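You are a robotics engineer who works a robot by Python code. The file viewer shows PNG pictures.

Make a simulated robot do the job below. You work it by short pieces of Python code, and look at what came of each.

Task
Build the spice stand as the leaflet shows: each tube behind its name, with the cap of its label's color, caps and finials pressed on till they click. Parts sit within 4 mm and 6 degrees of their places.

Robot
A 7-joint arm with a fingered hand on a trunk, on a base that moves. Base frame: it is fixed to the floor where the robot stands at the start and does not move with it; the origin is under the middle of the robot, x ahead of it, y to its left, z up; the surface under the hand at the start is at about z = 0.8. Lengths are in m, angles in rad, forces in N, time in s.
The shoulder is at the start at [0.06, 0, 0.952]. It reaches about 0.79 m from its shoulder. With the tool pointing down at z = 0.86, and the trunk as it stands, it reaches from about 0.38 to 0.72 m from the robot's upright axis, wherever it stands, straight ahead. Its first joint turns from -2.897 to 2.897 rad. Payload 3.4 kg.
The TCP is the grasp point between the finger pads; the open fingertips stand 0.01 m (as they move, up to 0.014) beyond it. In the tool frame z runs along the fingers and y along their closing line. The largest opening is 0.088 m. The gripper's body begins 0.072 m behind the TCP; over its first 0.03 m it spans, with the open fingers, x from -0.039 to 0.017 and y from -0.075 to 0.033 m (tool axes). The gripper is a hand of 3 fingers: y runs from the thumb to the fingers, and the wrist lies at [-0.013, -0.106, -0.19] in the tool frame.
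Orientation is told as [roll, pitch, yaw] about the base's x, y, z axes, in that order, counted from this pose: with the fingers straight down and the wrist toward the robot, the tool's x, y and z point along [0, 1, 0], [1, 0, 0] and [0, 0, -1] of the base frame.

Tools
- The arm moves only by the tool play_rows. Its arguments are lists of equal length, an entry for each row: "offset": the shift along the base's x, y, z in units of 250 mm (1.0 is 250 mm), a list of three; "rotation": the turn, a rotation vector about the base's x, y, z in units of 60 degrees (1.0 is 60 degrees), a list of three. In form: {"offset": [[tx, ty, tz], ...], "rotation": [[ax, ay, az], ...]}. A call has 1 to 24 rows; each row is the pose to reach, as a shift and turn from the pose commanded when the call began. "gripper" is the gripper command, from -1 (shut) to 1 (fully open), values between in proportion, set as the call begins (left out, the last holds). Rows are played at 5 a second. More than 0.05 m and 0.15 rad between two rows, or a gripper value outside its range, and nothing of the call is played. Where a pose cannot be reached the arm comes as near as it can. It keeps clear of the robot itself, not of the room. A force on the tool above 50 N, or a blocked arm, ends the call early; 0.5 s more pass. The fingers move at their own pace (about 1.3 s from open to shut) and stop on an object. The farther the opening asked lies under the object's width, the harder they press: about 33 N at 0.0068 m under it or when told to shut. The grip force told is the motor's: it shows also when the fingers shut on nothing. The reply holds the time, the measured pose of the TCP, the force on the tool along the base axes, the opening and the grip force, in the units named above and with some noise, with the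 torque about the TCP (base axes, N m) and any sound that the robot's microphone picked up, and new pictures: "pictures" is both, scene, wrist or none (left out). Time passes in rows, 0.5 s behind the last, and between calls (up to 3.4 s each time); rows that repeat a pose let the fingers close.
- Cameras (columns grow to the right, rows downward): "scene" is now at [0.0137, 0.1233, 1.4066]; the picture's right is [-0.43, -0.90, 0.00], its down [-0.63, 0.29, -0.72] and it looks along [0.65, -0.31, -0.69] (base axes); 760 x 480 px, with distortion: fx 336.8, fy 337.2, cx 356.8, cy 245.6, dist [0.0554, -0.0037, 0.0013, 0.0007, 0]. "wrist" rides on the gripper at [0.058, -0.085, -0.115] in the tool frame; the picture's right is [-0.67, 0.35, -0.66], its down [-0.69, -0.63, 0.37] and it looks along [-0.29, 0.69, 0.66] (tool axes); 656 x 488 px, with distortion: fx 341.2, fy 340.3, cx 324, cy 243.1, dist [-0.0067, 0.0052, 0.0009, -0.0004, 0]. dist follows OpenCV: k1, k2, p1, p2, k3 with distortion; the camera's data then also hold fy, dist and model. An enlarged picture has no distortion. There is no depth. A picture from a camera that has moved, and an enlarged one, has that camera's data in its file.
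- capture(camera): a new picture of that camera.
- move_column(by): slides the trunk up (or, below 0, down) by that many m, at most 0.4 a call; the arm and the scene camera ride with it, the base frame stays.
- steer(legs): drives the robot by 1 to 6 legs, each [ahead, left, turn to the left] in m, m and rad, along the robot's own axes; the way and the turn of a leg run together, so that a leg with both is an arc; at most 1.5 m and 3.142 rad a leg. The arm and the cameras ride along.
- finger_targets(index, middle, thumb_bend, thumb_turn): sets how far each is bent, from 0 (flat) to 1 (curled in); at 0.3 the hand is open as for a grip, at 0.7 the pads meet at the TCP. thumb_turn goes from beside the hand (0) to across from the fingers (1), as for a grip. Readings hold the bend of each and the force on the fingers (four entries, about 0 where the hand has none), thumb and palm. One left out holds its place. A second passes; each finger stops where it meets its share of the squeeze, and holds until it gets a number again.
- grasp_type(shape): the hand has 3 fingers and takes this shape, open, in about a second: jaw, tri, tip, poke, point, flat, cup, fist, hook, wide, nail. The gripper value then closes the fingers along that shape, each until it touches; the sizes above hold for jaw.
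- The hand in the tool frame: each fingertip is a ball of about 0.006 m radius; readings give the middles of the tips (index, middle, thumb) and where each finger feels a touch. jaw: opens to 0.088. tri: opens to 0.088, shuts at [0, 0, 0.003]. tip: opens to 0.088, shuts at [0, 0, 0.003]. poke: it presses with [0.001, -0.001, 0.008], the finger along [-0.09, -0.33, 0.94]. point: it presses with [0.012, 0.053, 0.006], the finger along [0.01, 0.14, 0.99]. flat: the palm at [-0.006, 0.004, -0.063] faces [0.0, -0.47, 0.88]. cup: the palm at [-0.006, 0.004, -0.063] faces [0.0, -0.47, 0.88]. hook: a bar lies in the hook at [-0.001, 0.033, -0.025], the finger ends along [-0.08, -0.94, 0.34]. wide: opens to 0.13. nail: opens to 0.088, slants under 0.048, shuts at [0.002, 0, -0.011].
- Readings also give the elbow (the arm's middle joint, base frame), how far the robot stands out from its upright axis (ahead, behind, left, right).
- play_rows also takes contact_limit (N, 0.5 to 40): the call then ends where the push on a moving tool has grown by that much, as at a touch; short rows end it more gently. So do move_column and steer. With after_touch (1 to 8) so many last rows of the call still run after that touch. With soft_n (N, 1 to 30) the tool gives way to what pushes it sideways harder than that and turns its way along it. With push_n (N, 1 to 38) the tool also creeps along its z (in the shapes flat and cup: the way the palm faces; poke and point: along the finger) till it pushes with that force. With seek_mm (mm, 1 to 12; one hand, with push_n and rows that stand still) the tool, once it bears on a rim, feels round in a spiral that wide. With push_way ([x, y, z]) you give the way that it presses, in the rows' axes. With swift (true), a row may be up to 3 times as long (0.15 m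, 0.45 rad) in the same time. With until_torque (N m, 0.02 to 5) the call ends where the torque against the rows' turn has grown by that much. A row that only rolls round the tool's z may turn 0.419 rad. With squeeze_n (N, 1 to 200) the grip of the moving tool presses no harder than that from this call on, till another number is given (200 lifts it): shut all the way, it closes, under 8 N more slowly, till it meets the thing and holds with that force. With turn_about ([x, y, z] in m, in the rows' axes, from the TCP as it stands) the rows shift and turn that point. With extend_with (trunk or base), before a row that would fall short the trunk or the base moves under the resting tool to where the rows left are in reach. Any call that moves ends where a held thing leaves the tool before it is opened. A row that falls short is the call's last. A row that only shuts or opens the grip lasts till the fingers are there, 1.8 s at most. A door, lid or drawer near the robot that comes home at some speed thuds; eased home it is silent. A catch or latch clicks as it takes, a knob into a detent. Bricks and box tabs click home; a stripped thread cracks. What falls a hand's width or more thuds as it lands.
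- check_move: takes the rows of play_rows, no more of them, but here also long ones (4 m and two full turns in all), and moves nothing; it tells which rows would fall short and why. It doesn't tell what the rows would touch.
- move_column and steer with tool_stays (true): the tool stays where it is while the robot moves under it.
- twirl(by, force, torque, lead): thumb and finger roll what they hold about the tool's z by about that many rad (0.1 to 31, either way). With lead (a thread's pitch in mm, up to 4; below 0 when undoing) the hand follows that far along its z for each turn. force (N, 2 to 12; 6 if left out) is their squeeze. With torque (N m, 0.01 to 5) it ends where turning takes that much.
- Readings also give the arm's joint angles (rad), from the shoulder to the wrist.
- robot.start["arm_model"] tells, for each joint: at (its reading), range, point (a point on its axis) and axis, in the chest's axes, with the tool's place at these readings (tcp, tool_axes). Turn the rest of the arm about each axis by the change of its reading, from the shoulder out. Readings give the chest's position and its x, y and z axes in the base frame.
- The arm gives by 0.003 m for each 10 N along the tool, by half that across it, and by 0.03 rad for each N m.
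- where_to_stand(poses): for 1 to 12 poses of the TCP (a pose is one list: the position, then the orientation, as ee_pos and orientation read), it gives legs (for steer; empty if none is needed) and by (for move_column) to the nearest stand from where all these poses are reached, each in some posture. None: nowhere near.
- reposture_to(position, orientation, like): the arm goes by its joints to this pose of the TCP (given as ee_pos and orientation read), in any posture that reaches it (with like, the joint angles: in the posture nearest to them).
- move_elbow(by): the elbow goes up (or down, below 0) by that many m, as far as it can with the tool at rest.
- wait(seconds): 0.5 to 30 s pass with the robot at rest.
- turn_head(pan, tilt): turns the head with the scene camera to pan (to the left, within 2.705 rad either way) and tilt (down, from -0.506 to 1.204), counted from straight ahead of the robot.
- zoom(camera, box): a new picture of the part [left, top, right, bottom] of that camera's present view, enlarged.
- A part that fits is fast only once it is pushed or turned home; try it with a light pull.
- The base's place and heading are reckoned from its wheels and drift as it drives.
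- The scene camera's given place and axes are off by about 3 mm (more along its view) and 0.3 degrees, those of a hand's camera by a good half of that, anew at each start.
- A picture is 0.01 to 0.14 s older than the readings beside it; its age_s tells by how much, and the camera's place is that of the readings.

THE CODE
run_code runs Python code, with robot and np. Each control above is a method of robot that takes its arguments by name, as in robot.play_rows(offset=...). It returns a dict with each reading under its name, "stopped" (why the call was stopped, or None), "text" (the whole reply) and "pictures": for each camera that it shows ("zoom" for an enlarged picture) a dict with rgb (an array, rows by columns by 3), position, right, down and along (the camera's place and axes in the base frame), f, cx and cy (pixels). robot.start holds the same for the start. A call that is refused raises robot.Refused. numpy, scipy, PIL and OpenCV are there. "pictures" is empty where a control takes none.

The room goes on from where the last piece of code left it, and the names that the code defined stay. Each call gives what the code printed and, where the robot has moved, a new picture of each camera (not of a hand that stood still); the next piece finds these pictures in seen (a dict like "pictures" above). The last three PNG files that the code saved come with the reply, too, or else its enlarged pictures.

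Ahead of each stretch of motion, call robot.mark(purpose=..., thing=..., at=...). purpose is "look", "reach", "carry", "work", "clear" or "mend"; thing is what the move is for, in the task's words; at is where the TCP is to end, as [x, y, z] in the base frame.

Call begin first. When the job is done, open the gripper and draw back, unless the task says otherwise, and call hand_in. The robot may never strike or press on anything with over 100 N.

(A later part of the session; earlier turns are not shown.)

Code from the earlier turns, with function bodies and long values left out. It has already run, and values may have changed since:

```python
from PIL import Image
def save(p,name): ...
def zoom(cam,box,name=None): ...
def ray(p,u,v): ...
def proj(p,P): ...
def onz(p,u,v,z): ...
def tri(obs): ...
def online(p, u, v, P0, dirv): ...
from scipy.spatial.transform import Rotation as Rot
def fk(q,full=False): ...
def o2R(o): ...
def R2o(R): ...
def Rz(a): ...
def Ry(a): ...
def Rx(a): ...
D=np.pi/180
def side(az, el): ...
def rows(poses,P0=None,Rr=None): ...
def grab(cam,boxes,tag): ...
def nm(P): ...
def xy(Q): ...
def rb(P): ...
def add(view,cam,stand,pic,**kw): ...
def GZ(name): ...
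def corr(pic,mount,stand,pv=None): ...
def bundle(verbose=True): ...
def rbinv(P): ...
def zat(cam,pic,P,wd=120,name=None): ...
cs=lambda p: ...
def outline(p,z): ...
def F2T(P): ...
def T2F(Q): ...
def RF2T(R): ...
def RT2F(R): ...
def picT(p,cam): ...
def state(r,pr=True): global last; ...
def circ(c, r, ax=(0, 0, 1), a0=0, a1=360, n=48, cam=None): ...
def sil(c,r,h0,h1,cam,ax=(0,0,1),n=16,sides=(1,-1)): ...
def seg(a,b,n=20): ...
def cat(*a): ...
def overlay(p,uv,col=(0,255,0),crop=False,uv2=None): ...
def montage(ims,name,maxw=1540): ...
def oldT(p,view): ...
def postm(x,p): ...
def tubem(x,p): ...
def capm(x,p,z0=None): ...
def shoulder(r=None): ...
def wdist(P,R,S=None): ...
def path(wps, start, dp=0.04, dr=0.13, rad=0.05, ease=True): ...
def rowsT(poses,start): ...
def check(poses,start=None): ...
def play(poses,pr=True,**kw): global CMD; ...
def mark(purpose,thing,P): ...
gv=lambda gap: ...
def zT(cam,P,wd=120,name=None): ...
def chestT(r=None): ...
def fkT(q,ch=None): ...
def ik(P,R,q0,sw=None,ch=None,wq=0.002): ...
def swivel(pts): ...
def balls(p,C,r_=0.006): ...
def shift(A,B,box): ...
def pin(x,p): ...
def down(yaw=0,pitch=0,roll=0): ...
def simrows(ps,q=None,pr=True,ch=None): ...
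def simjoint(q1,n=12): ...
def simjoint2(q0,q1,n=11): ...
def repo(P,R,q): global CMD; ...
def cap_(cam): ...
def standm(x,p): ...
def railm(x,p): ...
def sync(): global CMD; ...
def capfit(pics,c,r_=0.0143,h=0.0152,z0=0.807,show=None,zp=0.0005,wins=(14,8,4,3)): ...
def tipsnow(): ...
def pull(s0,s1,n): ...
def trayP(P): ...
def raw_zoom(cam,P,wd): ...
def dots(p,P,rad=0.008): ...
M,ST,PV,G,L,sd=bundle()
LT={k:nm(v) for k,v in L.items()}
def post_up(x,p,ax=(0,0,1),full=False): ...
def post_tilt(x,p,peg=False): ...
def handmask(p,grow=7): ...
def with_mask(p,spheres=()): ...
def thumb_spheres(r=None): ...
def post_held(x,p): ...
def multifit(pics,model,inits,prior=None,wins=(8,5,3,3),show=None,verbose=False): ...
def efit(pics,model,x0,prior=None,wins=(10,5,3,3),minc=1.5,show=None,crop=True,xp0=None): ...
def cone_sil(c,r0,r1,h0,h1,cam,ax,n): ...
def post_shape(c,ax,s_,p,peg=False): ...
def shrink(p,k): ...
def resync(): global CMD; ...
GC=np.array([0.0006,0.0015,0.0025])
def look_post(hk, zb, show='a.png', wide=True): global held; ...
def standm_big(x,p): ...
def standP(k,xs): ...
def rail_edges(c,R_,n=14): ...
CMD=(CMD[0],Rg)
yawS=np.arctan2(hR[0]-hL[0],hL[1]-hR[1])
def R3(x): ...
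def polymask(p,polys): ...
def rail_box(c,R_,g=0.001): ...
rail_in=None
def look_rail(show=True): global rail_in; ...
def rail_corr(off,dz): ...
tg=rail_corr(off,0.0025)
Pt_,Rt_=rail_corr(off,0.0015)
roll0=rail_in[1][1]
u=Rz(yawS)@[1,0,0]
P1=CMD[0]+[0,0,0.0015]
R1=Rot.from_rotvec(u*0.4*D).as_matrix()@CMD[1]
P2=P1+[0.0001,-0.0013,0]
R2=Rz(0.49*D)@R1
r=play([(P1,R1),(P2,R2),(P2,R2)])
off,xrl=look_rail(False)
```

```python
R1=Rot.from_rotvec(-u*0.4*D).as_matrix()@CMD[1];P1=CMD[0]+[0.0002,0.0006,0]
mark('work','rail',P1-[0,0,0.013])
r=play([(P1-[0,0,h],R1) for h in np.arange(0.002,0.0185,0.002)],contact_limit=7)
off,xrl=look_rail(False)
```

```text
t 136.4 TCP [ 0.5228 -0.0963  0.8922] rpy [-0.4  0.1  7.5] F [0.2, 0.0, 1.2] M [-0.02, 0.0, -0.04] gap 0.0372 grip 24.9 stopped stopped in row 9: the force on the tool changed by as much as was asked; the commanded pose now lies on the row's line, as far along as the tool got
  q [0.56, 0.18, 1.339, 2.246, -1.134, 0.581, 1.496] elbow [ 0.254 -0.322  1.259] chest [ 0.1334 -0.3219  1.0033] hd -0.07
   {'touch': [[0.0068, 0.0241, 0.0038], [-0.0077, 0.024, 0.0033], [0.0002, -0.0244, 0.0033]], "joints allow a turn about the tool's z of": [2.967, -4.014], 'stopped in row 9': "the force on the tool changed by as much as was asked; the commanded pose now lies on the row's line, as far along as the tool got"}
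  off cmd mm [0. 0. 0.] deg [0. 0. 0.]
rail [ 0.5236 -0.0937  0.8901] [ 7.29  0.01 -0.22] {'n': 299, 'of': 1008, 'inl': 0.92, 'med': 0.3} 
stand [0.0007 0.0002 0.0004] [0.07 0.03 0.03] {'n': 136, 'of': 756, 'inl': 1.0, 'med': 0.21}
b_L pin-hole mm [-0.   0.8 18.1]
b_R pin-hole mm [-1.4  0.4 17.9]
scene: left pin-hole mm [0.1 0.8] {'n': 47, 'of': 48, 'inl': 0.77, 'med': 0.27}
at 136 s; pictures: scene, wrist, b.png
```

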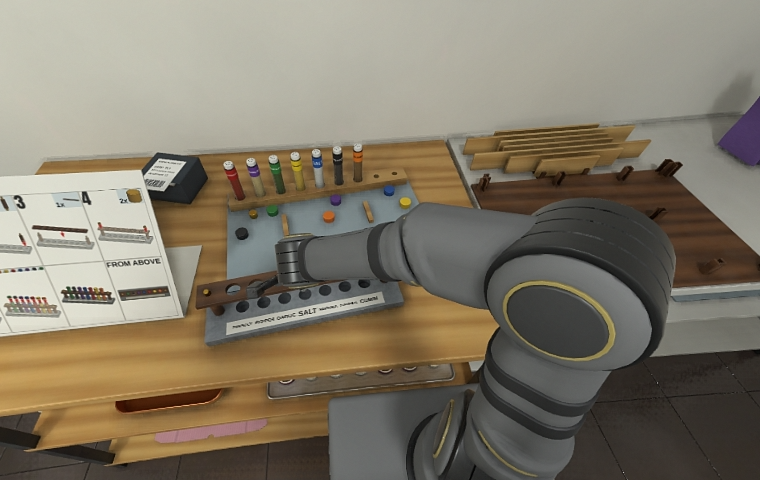

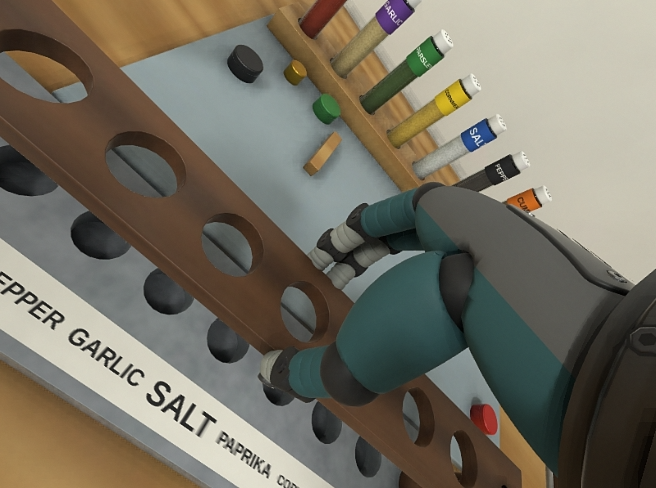

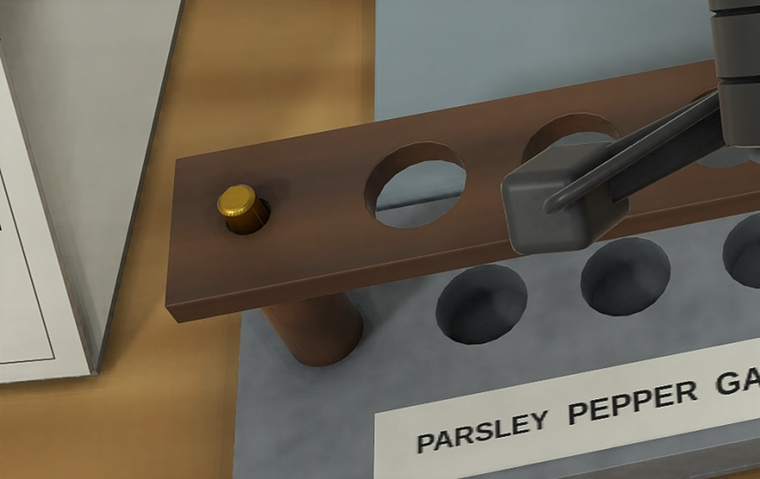

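```python
Wf=cap_('wrist');fL=onz(Wf,297,69,0.821);print(fL)
# tray pose now, from the posts' former places
a0=np.array(nm(L['p_1'])[:2]);b0=np.array(nm(L['p_2'])[:2]);a1=np.array([0.8728,-0.2918]);b1=np.array([0.8798,-0.3440])
ang=np.arctan2(*(b1-a1)[::-1])-np.arctan2(*(b0-a0)[::-1]);print(ang/D)
NOW={k:np.r_[(Rz(ang)@np.r_[LT[k][:2]-a0,0])[:2]+a1,LT[k][2]] for k in LT if k[0] in 'tcf' and k[1]=='_' and 'ncumin' not in k}
for k,v in NOW.items(): print(k,v)
fR=NOW['f_R'];Rf=down(92,0);Pg=np.array([fR[0],fR[1],0.8085+0.013])
CMD=(CMD[0],R1);resync()
ps=path([(CMD[0]+[0,0,0.04],CMD[1]),(np.array([0.59,-0.17,0.935]),down(75,0)),(Pg+[0.004,0,0.08],Rf),(Pg+[0,0,0.04],Rf)],CMD,rad=0.025)
print(len(ps));o=simrows(ps+[(Pg,Rf)],pr=False);print(np.array(o)[::3].round(2),o[-1].round(2),swivel(fkT(o[-1])[2])/D);t=check(ps+[(Pg,Rf)])
```

```text
[0.7711 0.039  0.821 ]
7.5206034277894345
c_black [0.7091 0.0608 0.8199]
c_blue [ 0.8254 -0.3227  0.8199]
c_green [ 0.7786 -0.01    0.8199]
c_orange [ 0.7424 -0.1547  0.8199]
c_purple [ 0.7651 -0.2338  0.8199]
c_red [ 0.6642 -0.363   0.8199]
c_yellow [ 0.7734 -0.3582  0.8199]
f_L [0.767  0.039  0.8198]
f_R [ 0.6071 -0.2032  0.8198]
t_cornmeal [ 0.8444 -0.0829  0.9372]
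t_cumin [ 0.8657 -0.2396  0.9372]
t_garlic [0.8304 0.0211 0.9372]
t_paprika [0.8236 0.0732 0.9372]
t_parsley [ 0.8374 -0.0309  0.9372]
t_pepper [ 0.8587 -0.1874  0.9372]
t_salt [ 0.8516 -0.1353  0.9372]
resync mm [-0.1  0.4 -1. ]
15
[[ 0.78  0.19  1.57  2.22 -1.08  0.63  1.42]
 [ 1.05  0.53  1.77  2.21 -1.17  0.65  0.97]
 [ 1.05  0.91  1.73  2.11 -1.11  0.74  0.3 ]
 [ 0.98  1.22  1.73  1.89 -0.99  0.99 -0.34]
 [ 0.89  1.43  1.69  1.65 -0.93  1.24 -0.88]
 [ 0.91  1.52  1.56  1.7  -1.02  1.13 -0.93]] [ 0.91  1.52  1.56  1.7  -1.02  1.13 -0.93] -87.44745220490098
check: every row is in reach
at 136 s; pictures: scene, wrist
```

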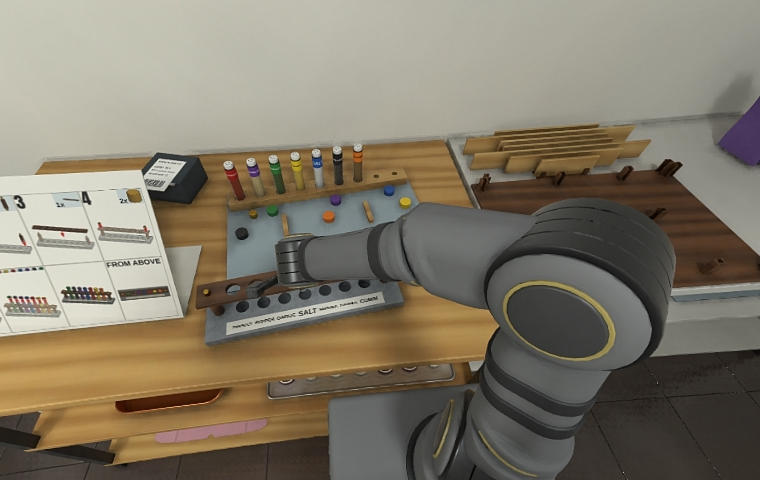

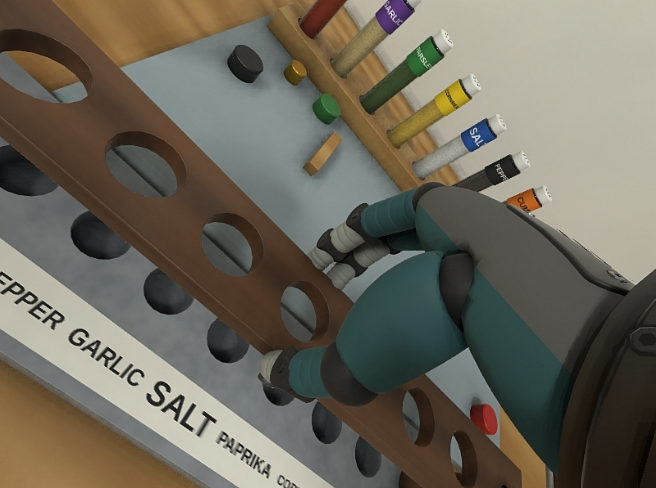

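```python
mark('clear','rail',CMD[0]+[0,0,0.03])
r=play([CMD,CMD,(CMD[0]+[0,0,0.012],CMD[1]),(CMD[0]+[0,0,0.03],CMD[1])],gripper=gv(0.064),pr=False)
ps=path([(np.array([0.585,-0.165,0.935]),down(72,0)),(Pg+[0.004,0,0.08],Rf),(Pg+[0,0,0.04],Rf)],CMD,rad=0.025)
mark('reach','finial',Pg)
r=play(ps,gripper=gv(0.038));print(r['fingertips'])
za=with_mask(zT('wrist',fR,200,'a.png'),thumb_spheres())
x,inf=capfit([za],fR,r_=0.0100,h=0.0148,z0=0.8058,zp=0.002,wins=(25,14,8,4,3),show='b.png');print(x,inf)
zT('scene',[0.56,-0.22,0.88],140,'c.png');
```

```text
t 142.2 TCP [ 0.6069 -0.2034  0.8601] rpy [-0.2 -0.2 92. ] F [-0.7, 0.0, 0.1] M [-0.01, 0.0, 0.02] gap 0.0369 grip 0.2 stopped None
  q [0.909, 1.424, 1.604, 1.691, -0.918, 1.159, -0.927] elbow [ 0.38  -0.506  1.041] chest [ 0.1339 -0.3218  1.0018] hd -0.07
   {"joints allow a turn about the tool's z of": [4.712, -2.094]}
  off cmd mm [-0.2 -0.2 -1.4] deg [ 0.24 -0.22 -0.02]
[[0.0072, 0.0251, 0.0025], [-0.0068, 0.0245, 0.0035], [-0.0009, -0.0252, 0.0031]]
[ 0.6083 -0.2009  0.8066] {'n': 50, 'of': 50, 'inl': 0.88, 'med': 0.21}
at 142 s; pictures: scene, wrist, a.png, b.png, c.png
```

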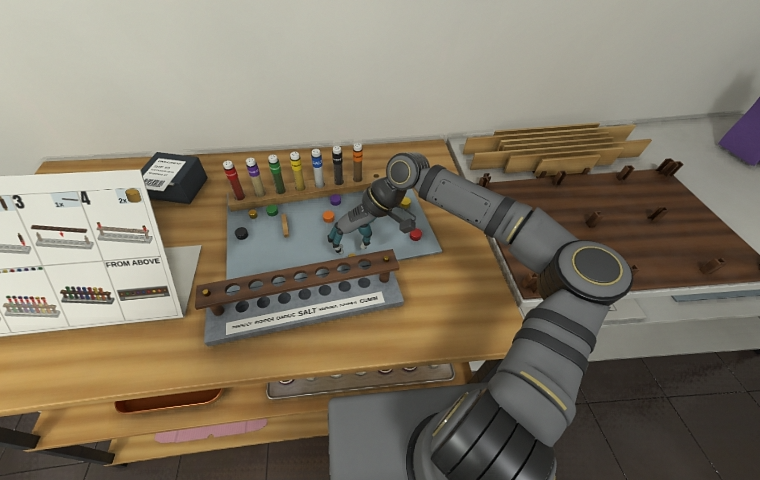

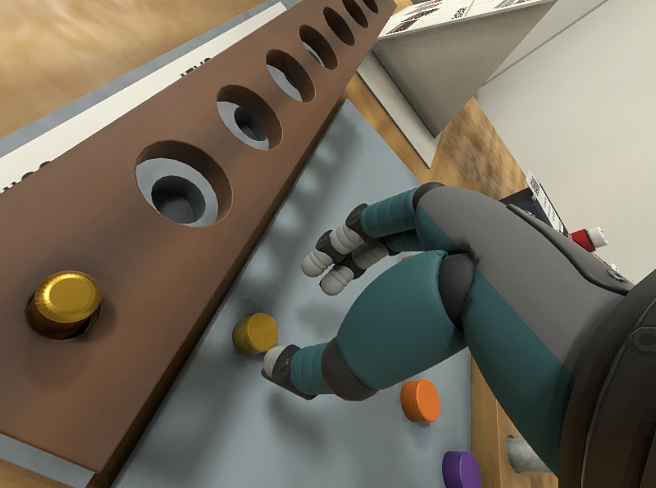

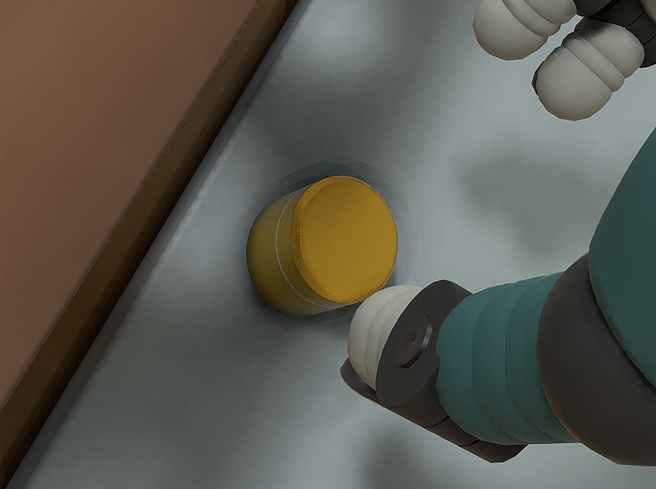

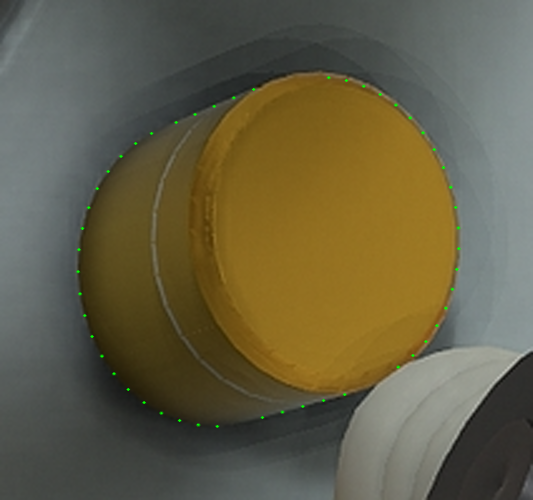

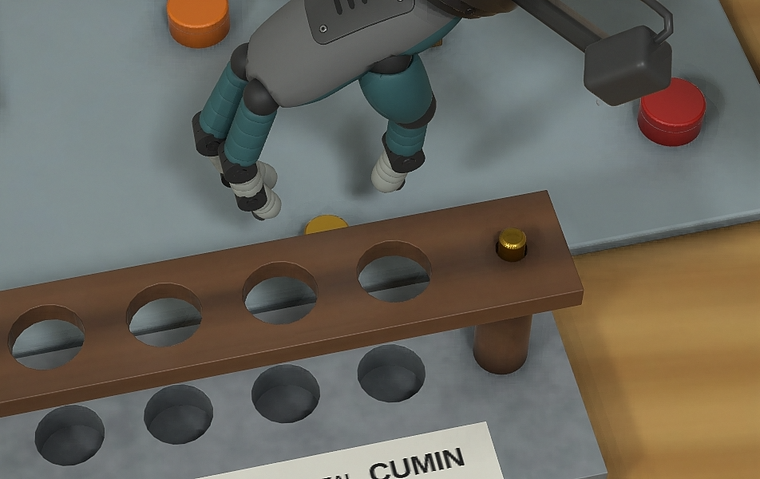

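```python
ZR=0.8899
def pinm(x,p,zr=ZR):
    c=np.array([x[0],x[1],zr+(x[2] if len(x)>2 else 0)]);cam=p['position']
    return cat(sil(c,0.005,0.002,0.0065,cam,n=5),circ(c+[0,0,0.0072],0.0049,a0=95,a1=265,n=16,cam=cam))
def rail_top(x,p,ids=range(-3,4)): return cat(*[circ(np.array([x[0],x[1],x[3]])+Rz(x[2])@[0,0.04317*i,0],0.0138,n=32) for i in ids])
zsL=zT('scene',LT['b_1']+[0,0.0,0.05],120);zsR=zT('scene',LT['b_7']+[0,0.0,0.05],120)
xr,inf=efit([zsL,zsR],rail_top,[0.5232,-0.094,7.2*D,ZR],prior=[1,1,1,1e-4],wins=(10,6,4,3));print('rail',xr,xr[2]/D,inf)
PINr={};out=[]
for k,z_,s_ in (('L',zsL,1),('R',zsR,-1)):
    h=np.r_[xr[:2],0]+Rz(xr[2])@[0,s_*0.1746,0];xx,inf=efit([z_],pinm,h[:2],wins=(8,5,3,3));PINr[k]=xx-h[:2];print(k,xx,(PINr[k]*1000).round(1),inf);out.append(overlay(z_,proj(z_,pinm(xx,z_)[0]),crop=True))
montage(out,'a.png');pinR=xx
P,R=state(last,False);d=np.r_[x[:2],0]-(P+R@GC)*[1,1,0];Pg=CMD[0]+d;Pg[2]=CMD[0][2]+0.8217-P[2];print(d)
r=play(path([(Pg+[0,0,0.018],Rf),(Pg,Rf)],CMD,dp=0.012))
r=play([CMD]*6,gripper=-1,squeeze_n=20);print(r['fingertips'],r['finger forces'])
zT('wrist',CMD[0],160,'b.png');zT('scene',CMD[0],100,'c.png');
```

```text
rail [ 0.5228 -0.094   0.1249  0.8898] 7.156591189009484 {'n': 212, 'of': 448, 'inl': 0.91, 'med': 0.3}
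L [0.5019 0.0802] [0.9 1. ] {'n': 26, 'of': 26, 'inl': 0.92, 'med': 0.27}
R [ 0.5438 -0.2669] [-0.7  0.3] {'n': 26, 'of': 26, 'inl': 0.96, 'med': 0.29}
[0.002  0.0011 0.    ]
t 143.5 TCP [ 0.6094 -0.2003  0.8231] rpy [-0.2 -0.2 92. ] F [0.4, 0.3, -0.2] M [0.03, 0.01, -0.02] gap 0.0369 grip 0.0 stopped None
  q [0.902, 1.501, 1.539, 1.696, -0.993, 1.107, -0.949] elbow [ 0.387 -0.502  1.024] chest [ 0.1338 -0.3215  1.0055] hd -0.08
   {"joints allow a turn about the tool's z of": [0.873, -2.269]}
  off cmd mm [0.3 1.8 0. ] deg [ 0.24 -0.22 -0.02]
t 146.2 TCP [ 0.6092 -0.2002  0.8233] rpy [-0.2 -0.2 92. ] F [1.1, 0.2, 0.2] M [0.04, -0.02, 0.03] gap 0.0118 grip 18.7 stopped None
  q [0.902, 1.499, 1.539, 1.698, -0.993, 1.105, -0.948] elbow [ 0.381 -0.502  1.023] chest [ 0.1337 -0.3215  1.0055] hd -0.07
   {'mean force': [-0.02, -0.08, 0.24], 'touch': [[0.0065, 0.01, 0.0027], [-0.0058, 0.0095, 0.0032], [0.0002, -0.0081, 0.0031]], "joints allow a turn about the tool's z of": [0.873, -2.269]}
  off cmd mm [0.2 2.  0.2] deg [ 0.24 -0.22 -0.02]
[[0.0082, 0.0134, 0.0024], [-0.0076, 0.0117, 0.0028], [0.0006, -0.0113, 0.0018]] [8.0, 9.4, 0.0, 0.1, 16.9, 0.1]
at 146 s; pictures: scene, wrist, a.png, b.png, c.png
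```

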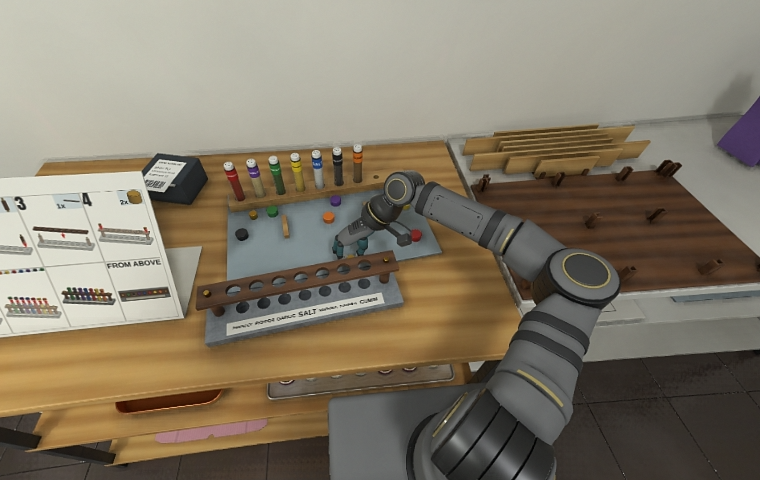

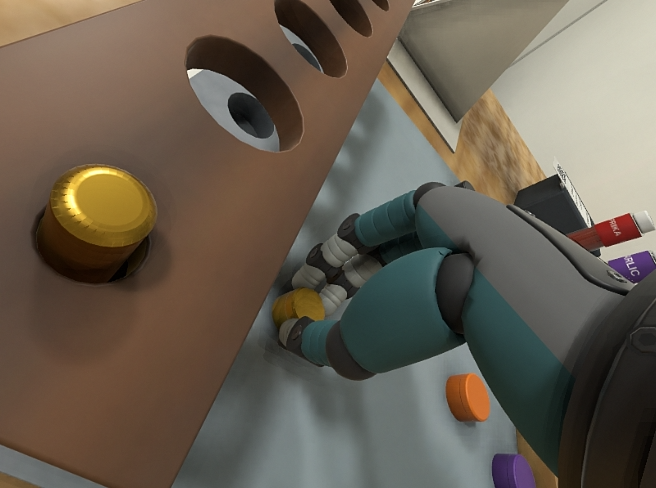

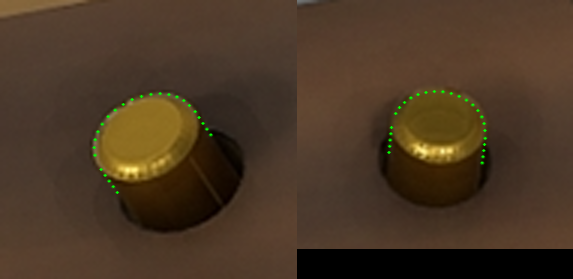

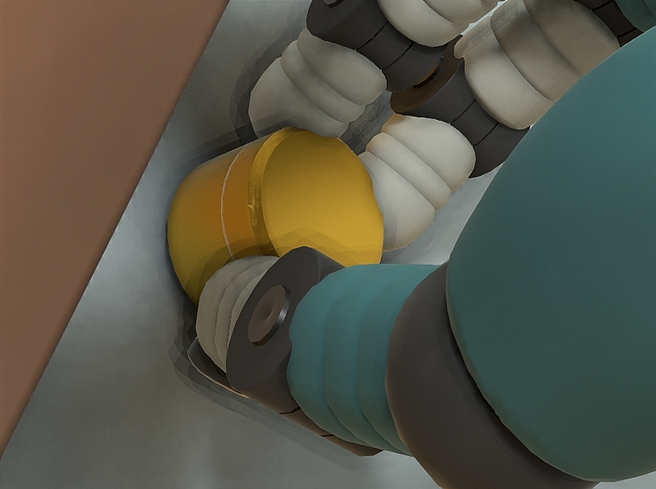

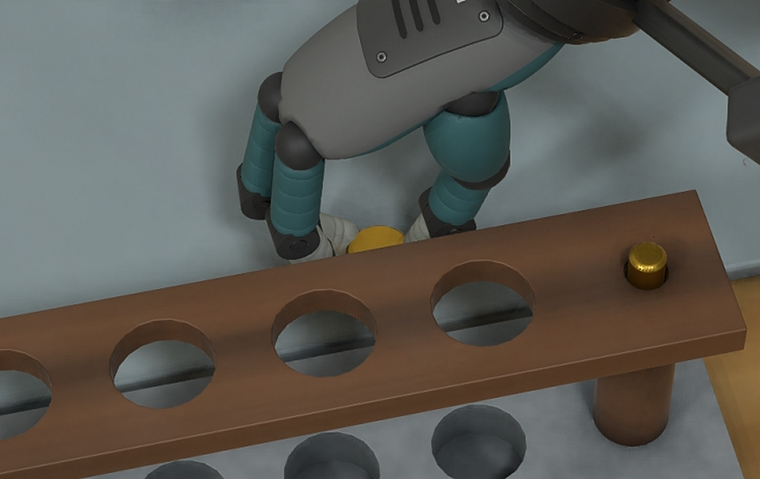

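```python
import inspect
ps_=cap_('scene');pw_=cap_('wrist')
Image.fromarray(ps_['rgb']).save('a.png');Image.fromarray(pw_['rgb']).save('b.png')
z_=zT('scene',[0.57,-0.23,0.86],160,'c.png')
print(last['text'])
```

```text
t: 146.2
ee_pos: [0.6279, -0.1378, 0.8233]
orientation: [-0.004, -0.004, 1.707]
force: [1.1, 0.2, 0.2]
mean force: [-0.02, -0.08, 0.24]
moment: [0.04, -0.02, 0.03]
finger_gap: 0.0118
finger_force: 18.7
shape: tri
bend: [0.64, 0.65, 0.66, 1.0]
finger forces: [8.0, 9.4, 0.0, 0.1, 16.9, 0.1]
fingertips: [[0.0082, 0.0134, 0.0024], [-0.0076, 0.0117, 0.0028], [0.0006, -0.0113, 0.0018]]
touch: [[0.0065, 0.01, 0.0027], [-0.0058, 0.0095, 0.0032], [0.0002, -0.0081, 0.0031]]
joint angles: [0.902, 1.499, 1.539, 1.698, -0.993, 1.105, -0.948]
elbow: [0.4312, -0.461, 1.0226]
joints allow a turn about the tool's z of: [0.873, -2.269]
trunk travel left (down, up): [-0.476, 0.114]
robot x, y, heading: [0.1685, -0.31, 0.104]
stands out: [0.541, 0.256, 0.271, 0.27]
chest position: [0.1671, -0.3068, 1.0055]
chest axes: [[0.995, 0.1003, 0.0001], [-0.1003, 0.995, -0.0003], [-0.0001, 0.0003, 1.0]]
head pan, tilt: [-0.099, 0.899]
at 146 s; pictures: a.png, b.png, c.png
```

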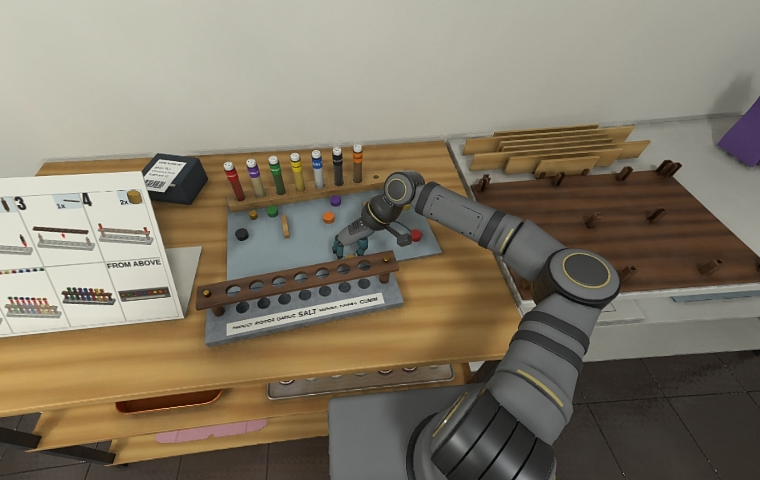

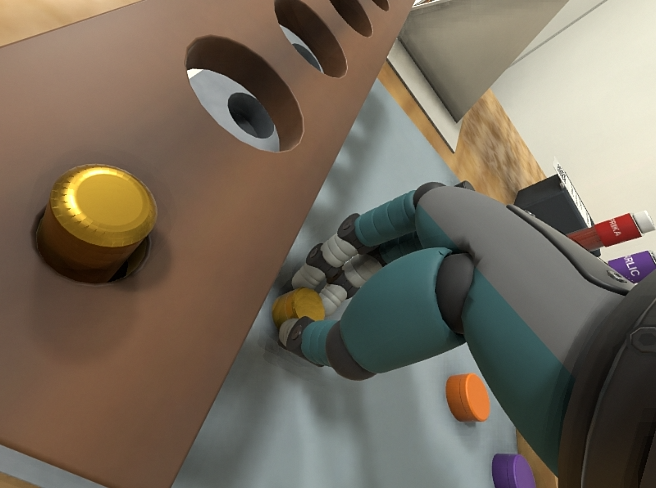

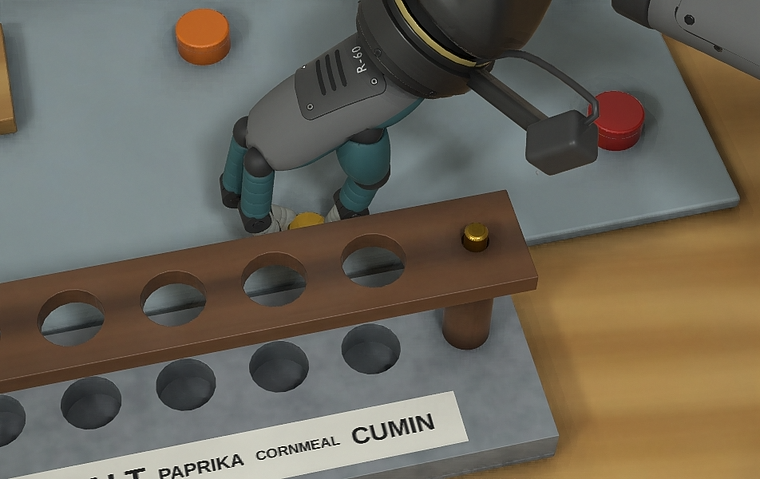

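```python
P,R=state(last,False)
pw_=cap_('wrist')
xp,inf=efit([pw_],pinm,[pinR[0],pinR[1]],wins=(25,14,8,4,3),show='a.png');print('pin',xp,inf)
zf=zT('wrist',P+[0,0,-0.008],110,'b.png')
xf,inf=capfit([with_mask(zf,thumb_spheres())],P[:2],r_=0.01,h=0.0148,z0=0.8068,show='c.png');print('finial',xf,inf,'rel',xf-P)
```

```text
pin [ 0.5425 -0.2661] {'n': 26, 'of': 26, 'inl': 0.65, 'med': 0.56}
finial [ 0.6084 -0.1999  0.8068] {'n': 23, 'of': 50, 'inl': 0.74, 'med': 0.39} rel [-0.0008  0.0003 -0.0165]
at 146 s; pictures: a.png, b.png, c.png
```

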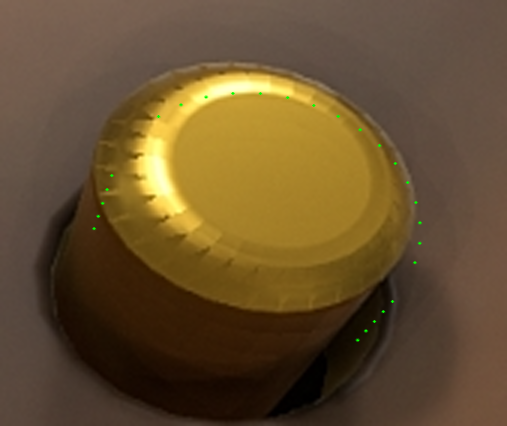

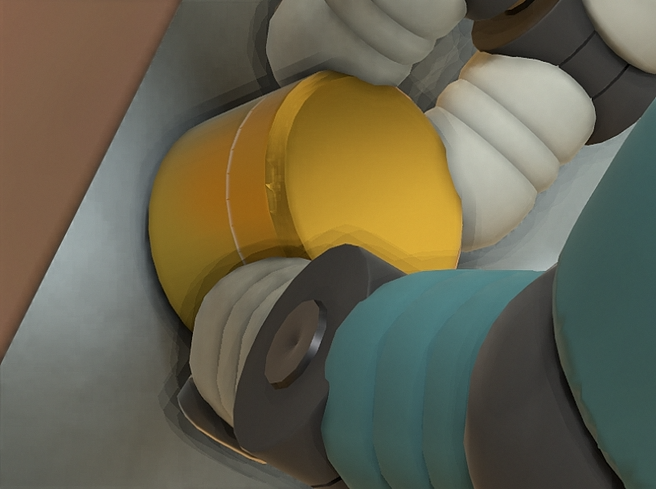

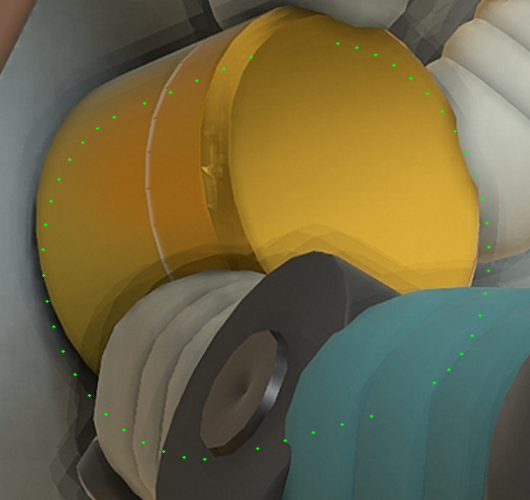

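```python
def cylm(x,p,r_=0.01,h=0.0148,ch=0.001):
    # x: bottom centre (3), tilt about n, tilt about m
    c=np.array(x[:3]);ax=Rot.from_rotvec([x[3],x[4],0]).apply([0,0,1.]);cam=p['position']
    return cat(sil(c,r_,0.002,h-0.003,cam,ax=ax,n=8),circ(c,r_,ax,a0=-80,a1=80,n=20,cam=cam),circ(c+ax*(h-ch*0.6),r_-ch*0.3,ax,a0=100,a1=260,n=20,cam=cam),circ(c+ax*h,r_-ch,ax,a0=-80,a1=80,n=16,cam=cam))
zm=with_mask(zf,thumb_spheres())
best=[]
for dn in (-0.002,0,0.002):
    for dm in (-0.002,0,0.002):
        x,inf=efit([zm],cylm,[xf[0]+dn,xf[1]+dm,0.8068,0,0],prior=[1,1,0.001,0.05,0.05],wins=(20,12,8,4,3));best.append((inf['inl']*inf['n'],x,inf))
best.sort(key=lambda a:-a[0])
for b in best[:5]: print(b[1][:3],(b[1][3:]/D).round(1),b[2])
x=best[0][1];montage([overlay(zf,proj(zf,cylm(x,zf)[0]))],'a.png')
print(x[:3]-P, R.T@(x[:3]-P))
```

```text
[ 0.6066 -0.1991  0.8071] [-2.6  2. ] {'n': 46, 'of': 72, 'inl': 0.89, 'med': 0.27}
[ 0.6066 -0.1991  0.8071] [-2.6  2. ] {'n': 46, 'of': 72, 'inl': 0.89, 'med': 0.26}
[ 0.6071 -0.198   0.8067] [ 3.3 -1. ] {'n': 44, 'of': 72, 'inl': 0.86, 'med': 0.39}
[ 0.6068 -0.1987  0.8074] [ 2.8 -0.9] {'n': 44, 'of': 72, 'inl': 0.77, 'med': 0.3}
[ 0.6093 -0.1993  0.8055] [0.1 2.7] {'n': 33, 'of': 72, 'inl': 0.91, 'med': 0.18}
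[-0.0026  0.0011 -0.0162] [0.0026 0.0011 0.0161]
at 146 s; pictures: a.png
```

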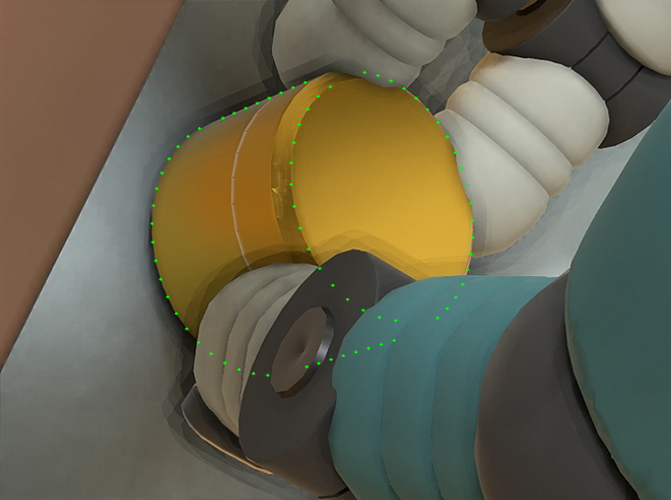

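```python
fin_in=R.T@(x[:3]-P)
Rf=CMD[1]
tgt=np.array([0.5430,-0.2665,0.898+0.010])-Rf@fin_in
print(tgt,wdist(tgt,Rf))
ps=path([(np.array([0.607,-0.204,0.935]),Rf),(tgt,Rf)],CMD,dp=0.03,rad=0.035)
simrows(ps);check(ps)
```

```text
[ 0.5457 -0.2675  0.9241] 0.3868921985801708
[ 0.609 -0.202  0.837] [ 0.9   1.48  1.56  1.69 -0.97  1.13 -0.94] elb [ 0.382 -0.504  1.029] sw -86 err 0.0
[ 0.608 -0.203  0.864] [ 0.9   1.44  1.61  1.68 -0.94  1.17 -0.92] elb [ 0.381 -0.503  1.041] sw -85 err 0.0
[ 0.608 -0.203  0.89 ] [ 0.9   1.4   1.66  1.66 -0.9   1.22 -0.9 ] elb [ 0.38  -0.502  1.052] sw -85 err 0.0
[ 0.606 -0.205  0.915] [ 0.9   1.37  1.71  1.65 -0.87  1.26 -0.89] elb [ 0.378 -0.501  1.062] sw -86 err 0.0
[ 0.597 -0.214  0.929] [ 0.94  1.36  1.74  1.68 -0.85  1.28 -0.88] elb [ 0.37  -0.508  1.067] sw -86 err 0.0
[ 0.582 -0.23   0.931] [ 1.03  1.36  1.77  1.75 -0.84  1.29 -0.88] elb [ 0.353 -0.522  1.066] sw -86 err 0.0
[ 0.563 -0.249  0.927] [ 1.13  1.38  1.78  1.84 -0.84  1.3  -0.89] elb [ 0.333 -0.538  1.062] sw -87 err 0.0
[ 0.551 -0.262  0.925] [ 1.2   1.39  1.8   1.89 -0.83  1.31 -0.9 ] elb [ 0.318 -0.547  1.059] sw -87 err 0.0
[ 0.546 -0.268  0.924] [ 1.23  1.4   1.8   1.91 -0.83  1.31 -0.91] elb [ 0.311 -0.551  1.058] sw -88 err 0.0
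check: every row is in reach
at 146 s; pictures: scene, wrist
```

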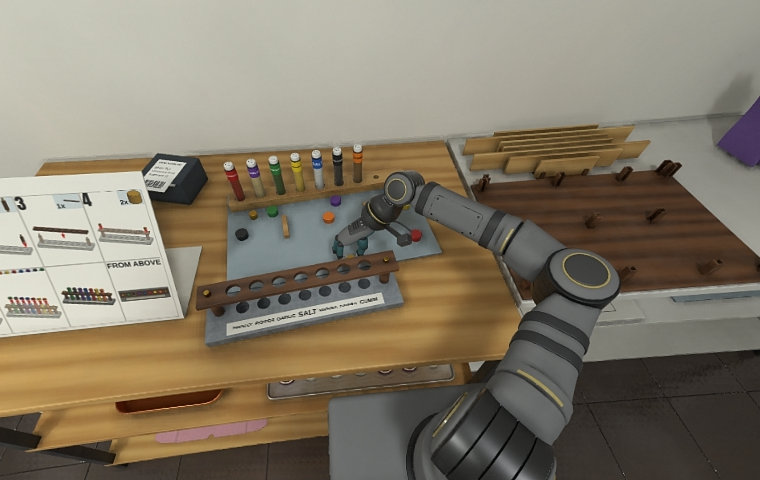

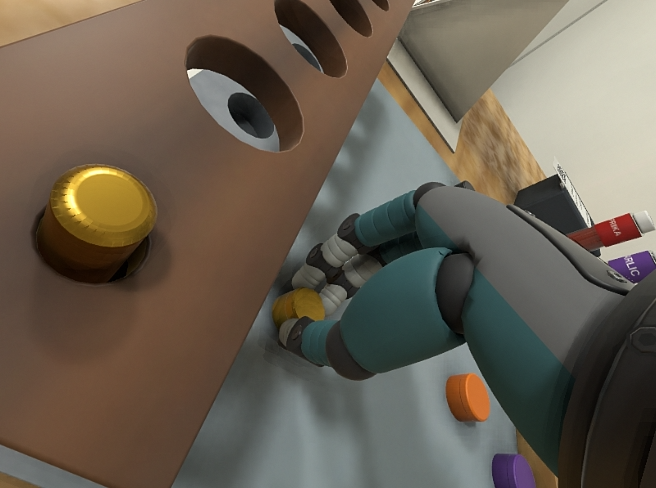

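```python
mark('carry','finial',tgt)
r=play(ps)
P,R=state(r,False)
zf=zT('wrist',P+[0,0,-0.018],130,'a.png');zs_=zT('scene',P+[0,0,-0.018],60,'b.png')
```

```text
t 148.4 TCP [ 0.5466 -0.2665  0.9218] rpy [-0.3 -0.2 92. ] F [0.0, 0.5, -1.3] M [0.01, -0.01, 0.0] gap 0.0102 grip 20.3 stopped None
  q [1.229, 1.386, 1.798, 1.913, -0.815, 1.3, -0.916] elbow [ 0.311 -0.551  1.059] chest [ 0.1329 -0.3216  1.0032] hd -0.07
   {'touch': [[0.0062, 0.0096, 0.0031], [-0.0039, 0.0095, 0.0041], [-0.0001, -0.0077, 0.0026]], "joints allow a turn about the tool's z of": [5.061, -2.269]}
  off cmd mm [ 0.9  1.  -2.3] deg [ 0.24 -0.34 -0.02]
at 148 s; pictures: scene, wrist, a.png, b.png
```

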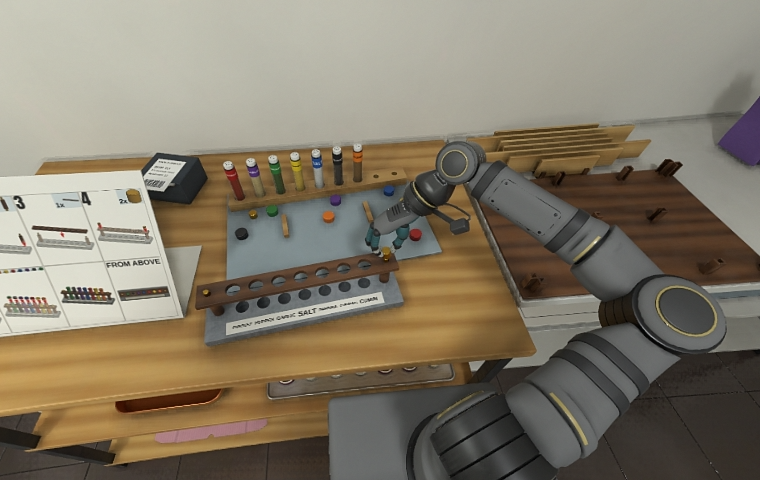

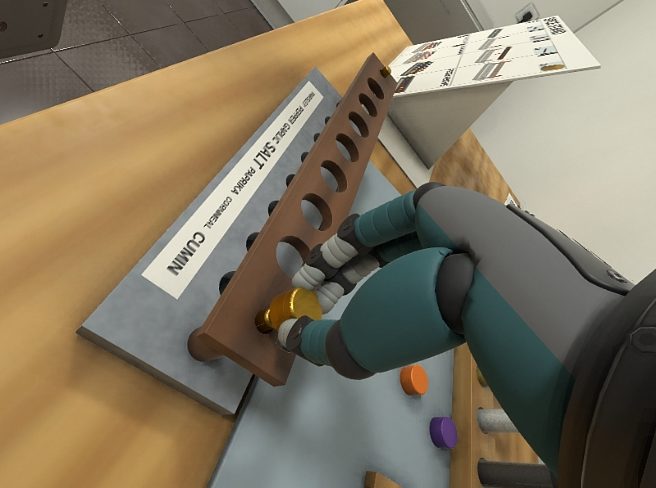

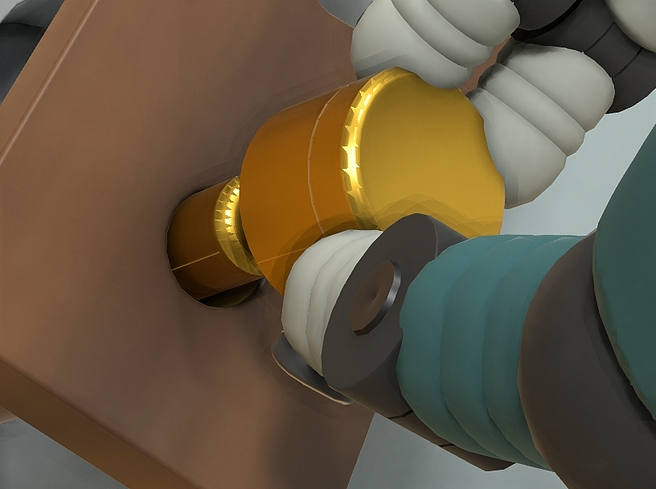

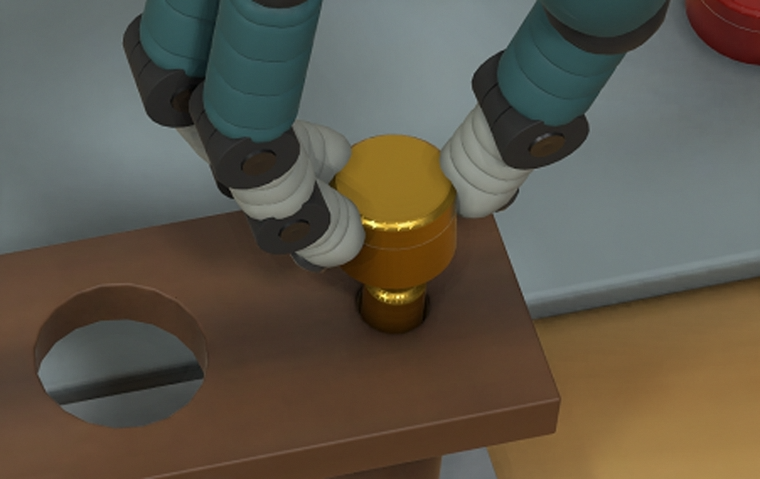

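```python
def pinv(x,p,zr=ZR):
    # visible near part of the pin when something hovers over it
    c=np.array([x[0],x[1],zr+(x[2] if len(x)>2 else 0)]);cam=p['position']
    return cat(sil(c,0.005,0.001,0.006,cam,n=8),circ(c+[0,0,0.0068],0.005,a0=-70,a1=70,n=10,cam=cam))
def look_fin(pin0,show=True):
    P,R=state(last,False)
    zf=with_mask(zT('wrist',P+[0,0,-0.018],130),thumb_spheres());zs=zT('scene',P+[0,0,-0.018],60)
    c0=P+R@fin_in;out=[];ims=[]
    for z_ in (zf,zs):
        best=[]
        for d in ([0,0],[0.0015,0],[-0.0015,0],[0,0.0015],[0,-0.0015]):
            x,inf=efit([z_],cylm,np.r_[c0+np.r_[d,0],0,0],prior=[1,1,0.0006,0.04,0.04],wins=(16,10,6,4,3));best.append((inf['inl']*inf['n'],x,inf))
        best.sort(key=lambda a:-a[0]);x,inf=best[0][1:]
        best=[]
        for d in ([0,0],[0.0015,0],[-0.0015,0],[0,0.0015],[0,-0.0015]):
            y,i2=efit([z_],pinv,np.array(pin0)+d,wins=(14,8,4,3));best.append((i2['inl']*i2['n'],y,i2))
        best.sort(key=lambda a:-a[0]);y,i2=best[0][1:]
        print('fin',x[:3],(x[3:]/D).round(1),inf,'pin',y,i2,'pin-fin mm',((y-x[:2])*1000).round(1),'view',(lambda v:(v/np.linalg.norm(v)).round(2))(x[:3]-z_['position']))
        ims.append(overlay(z_,proj(z_,cylm(x,z_)[0]),uv2=proj(z_,pinv(y,z_)[0])));out.append((x,y,z_))
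    if show: montage(ims,'a.png')
    return out
o=look_fin([0.5430,-0.2665])
```

```text
fin [ 0.5435 -0.2647  0.9052] [-1.7  3.9] {'n': 46, 'of': 72, 'inl': 0.83, 'med': 0.47} pin [ 0.5419 -0.2654] {'n': 26, 'of': 26, 'inl': 0.92, 'med': 0.11} pin-fin mm [-1.5 -0.8] view [ 0.33  0.52 -0.78]
fin [ 0.5459 -0.2665  0.9061] [-4.3 -0.1] {'n': 64, 'of': 72, 'inl': 0.77, 'med': 0.41} pin [ 0.5445 -0.2672] {'n': 26, 'of': 26, 'inl': 0.92, 'med': 0.14} pin-fin mm [-1.4 -0.7] view [ 0.58 -0.14 -0.8 ]
at 148 s; pictures: a.png
```

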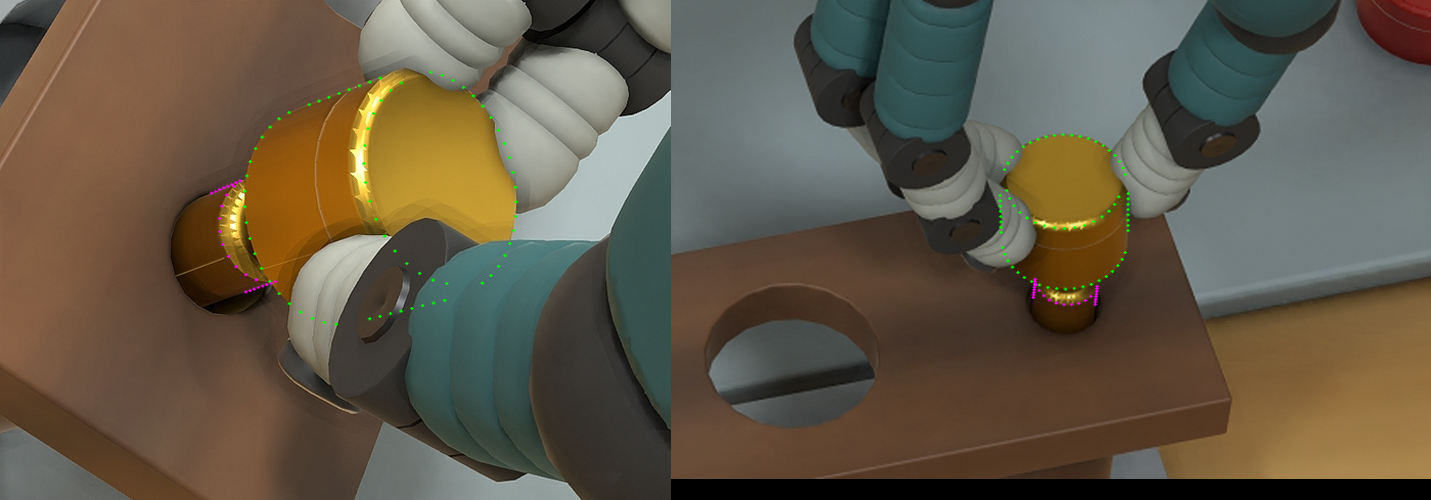

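```python
P,R=state(last,False)
zf=zT('wrist',o[0][0][:3]+[0,0,0.006],100,'b.png');zs=zT('scene',o[1][0][:3]+[0,0,0.004],26,'c.png')
def torus_out(c,ax,rr,fr,h,cam,a0=100,a1=260,n=24):
    # outline of a rounded top edge (fillet radius fr), far side
    pts,tn=circ(c+ax*(h-fr),rr-fr,ax,a0=a0,a1=a1,n=n,cam=cam);v=pts-cam;v/=np.linalg.norm(v,axis=1)[:,None]
    nr=np.cross(tn,v);nr/=np.linalg.norm(nr,axis=1)[:,None];nr*=np.sign(nr@ax)[:,None]
    return pts+fr*nr,tn
def cyl2(c,tl,p,r_=0.01,h=0.0148,fr=0.0012):
    ax=Rot.from_rotvec([tl[0],tl[1],0]).apply([0,0,1.]);cam=p['position'];c=np.array(c)
    return cat(sil(c,r_,0.001,h-0.002,cam,ax=ax,n=10),circ(c,r_,ax,a0=-85,a1=85,n=24,cam=cam),torus_out(c,ax,r_,fr,h,cam))
zfm=with_mask(zf,thumb_spheres());zfm['k']=0;zsm=dict(zs);zsm['k']=1
mod=lambda x,p:cyl2(x[3*p['k']:3*p['k']+3],x[6:8],p,x[8],x[9])
x,inf=efit([zfm,zsm],mod,np.r_[o[0][0][:3],o[1][0][:3],0,0,0.01,0.0148],prior=[1,1,0.0006,1,1,0.0006,0.3,0.3,0.0005,0.0005],wins=(12,8,6,4,3))
print(x[:6],(x[6:8]/D).round(1),x[8:],inf)
montage([overlay(z_,proj(z_,mod(x,z_)[0])) for z_ in (zfm,zsm)],'a.png')
```

```text
[ 0.5434 -0.2647  0.9048  0.5453 -0.2664  0.9062] [-3.3  4.3] [0.0099 0.0149] {'n': 109, 'of': 136, 'inl': 0.85, 'med': 0.22}
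at 148 s; pictures: b.png, c.png, a.png
```

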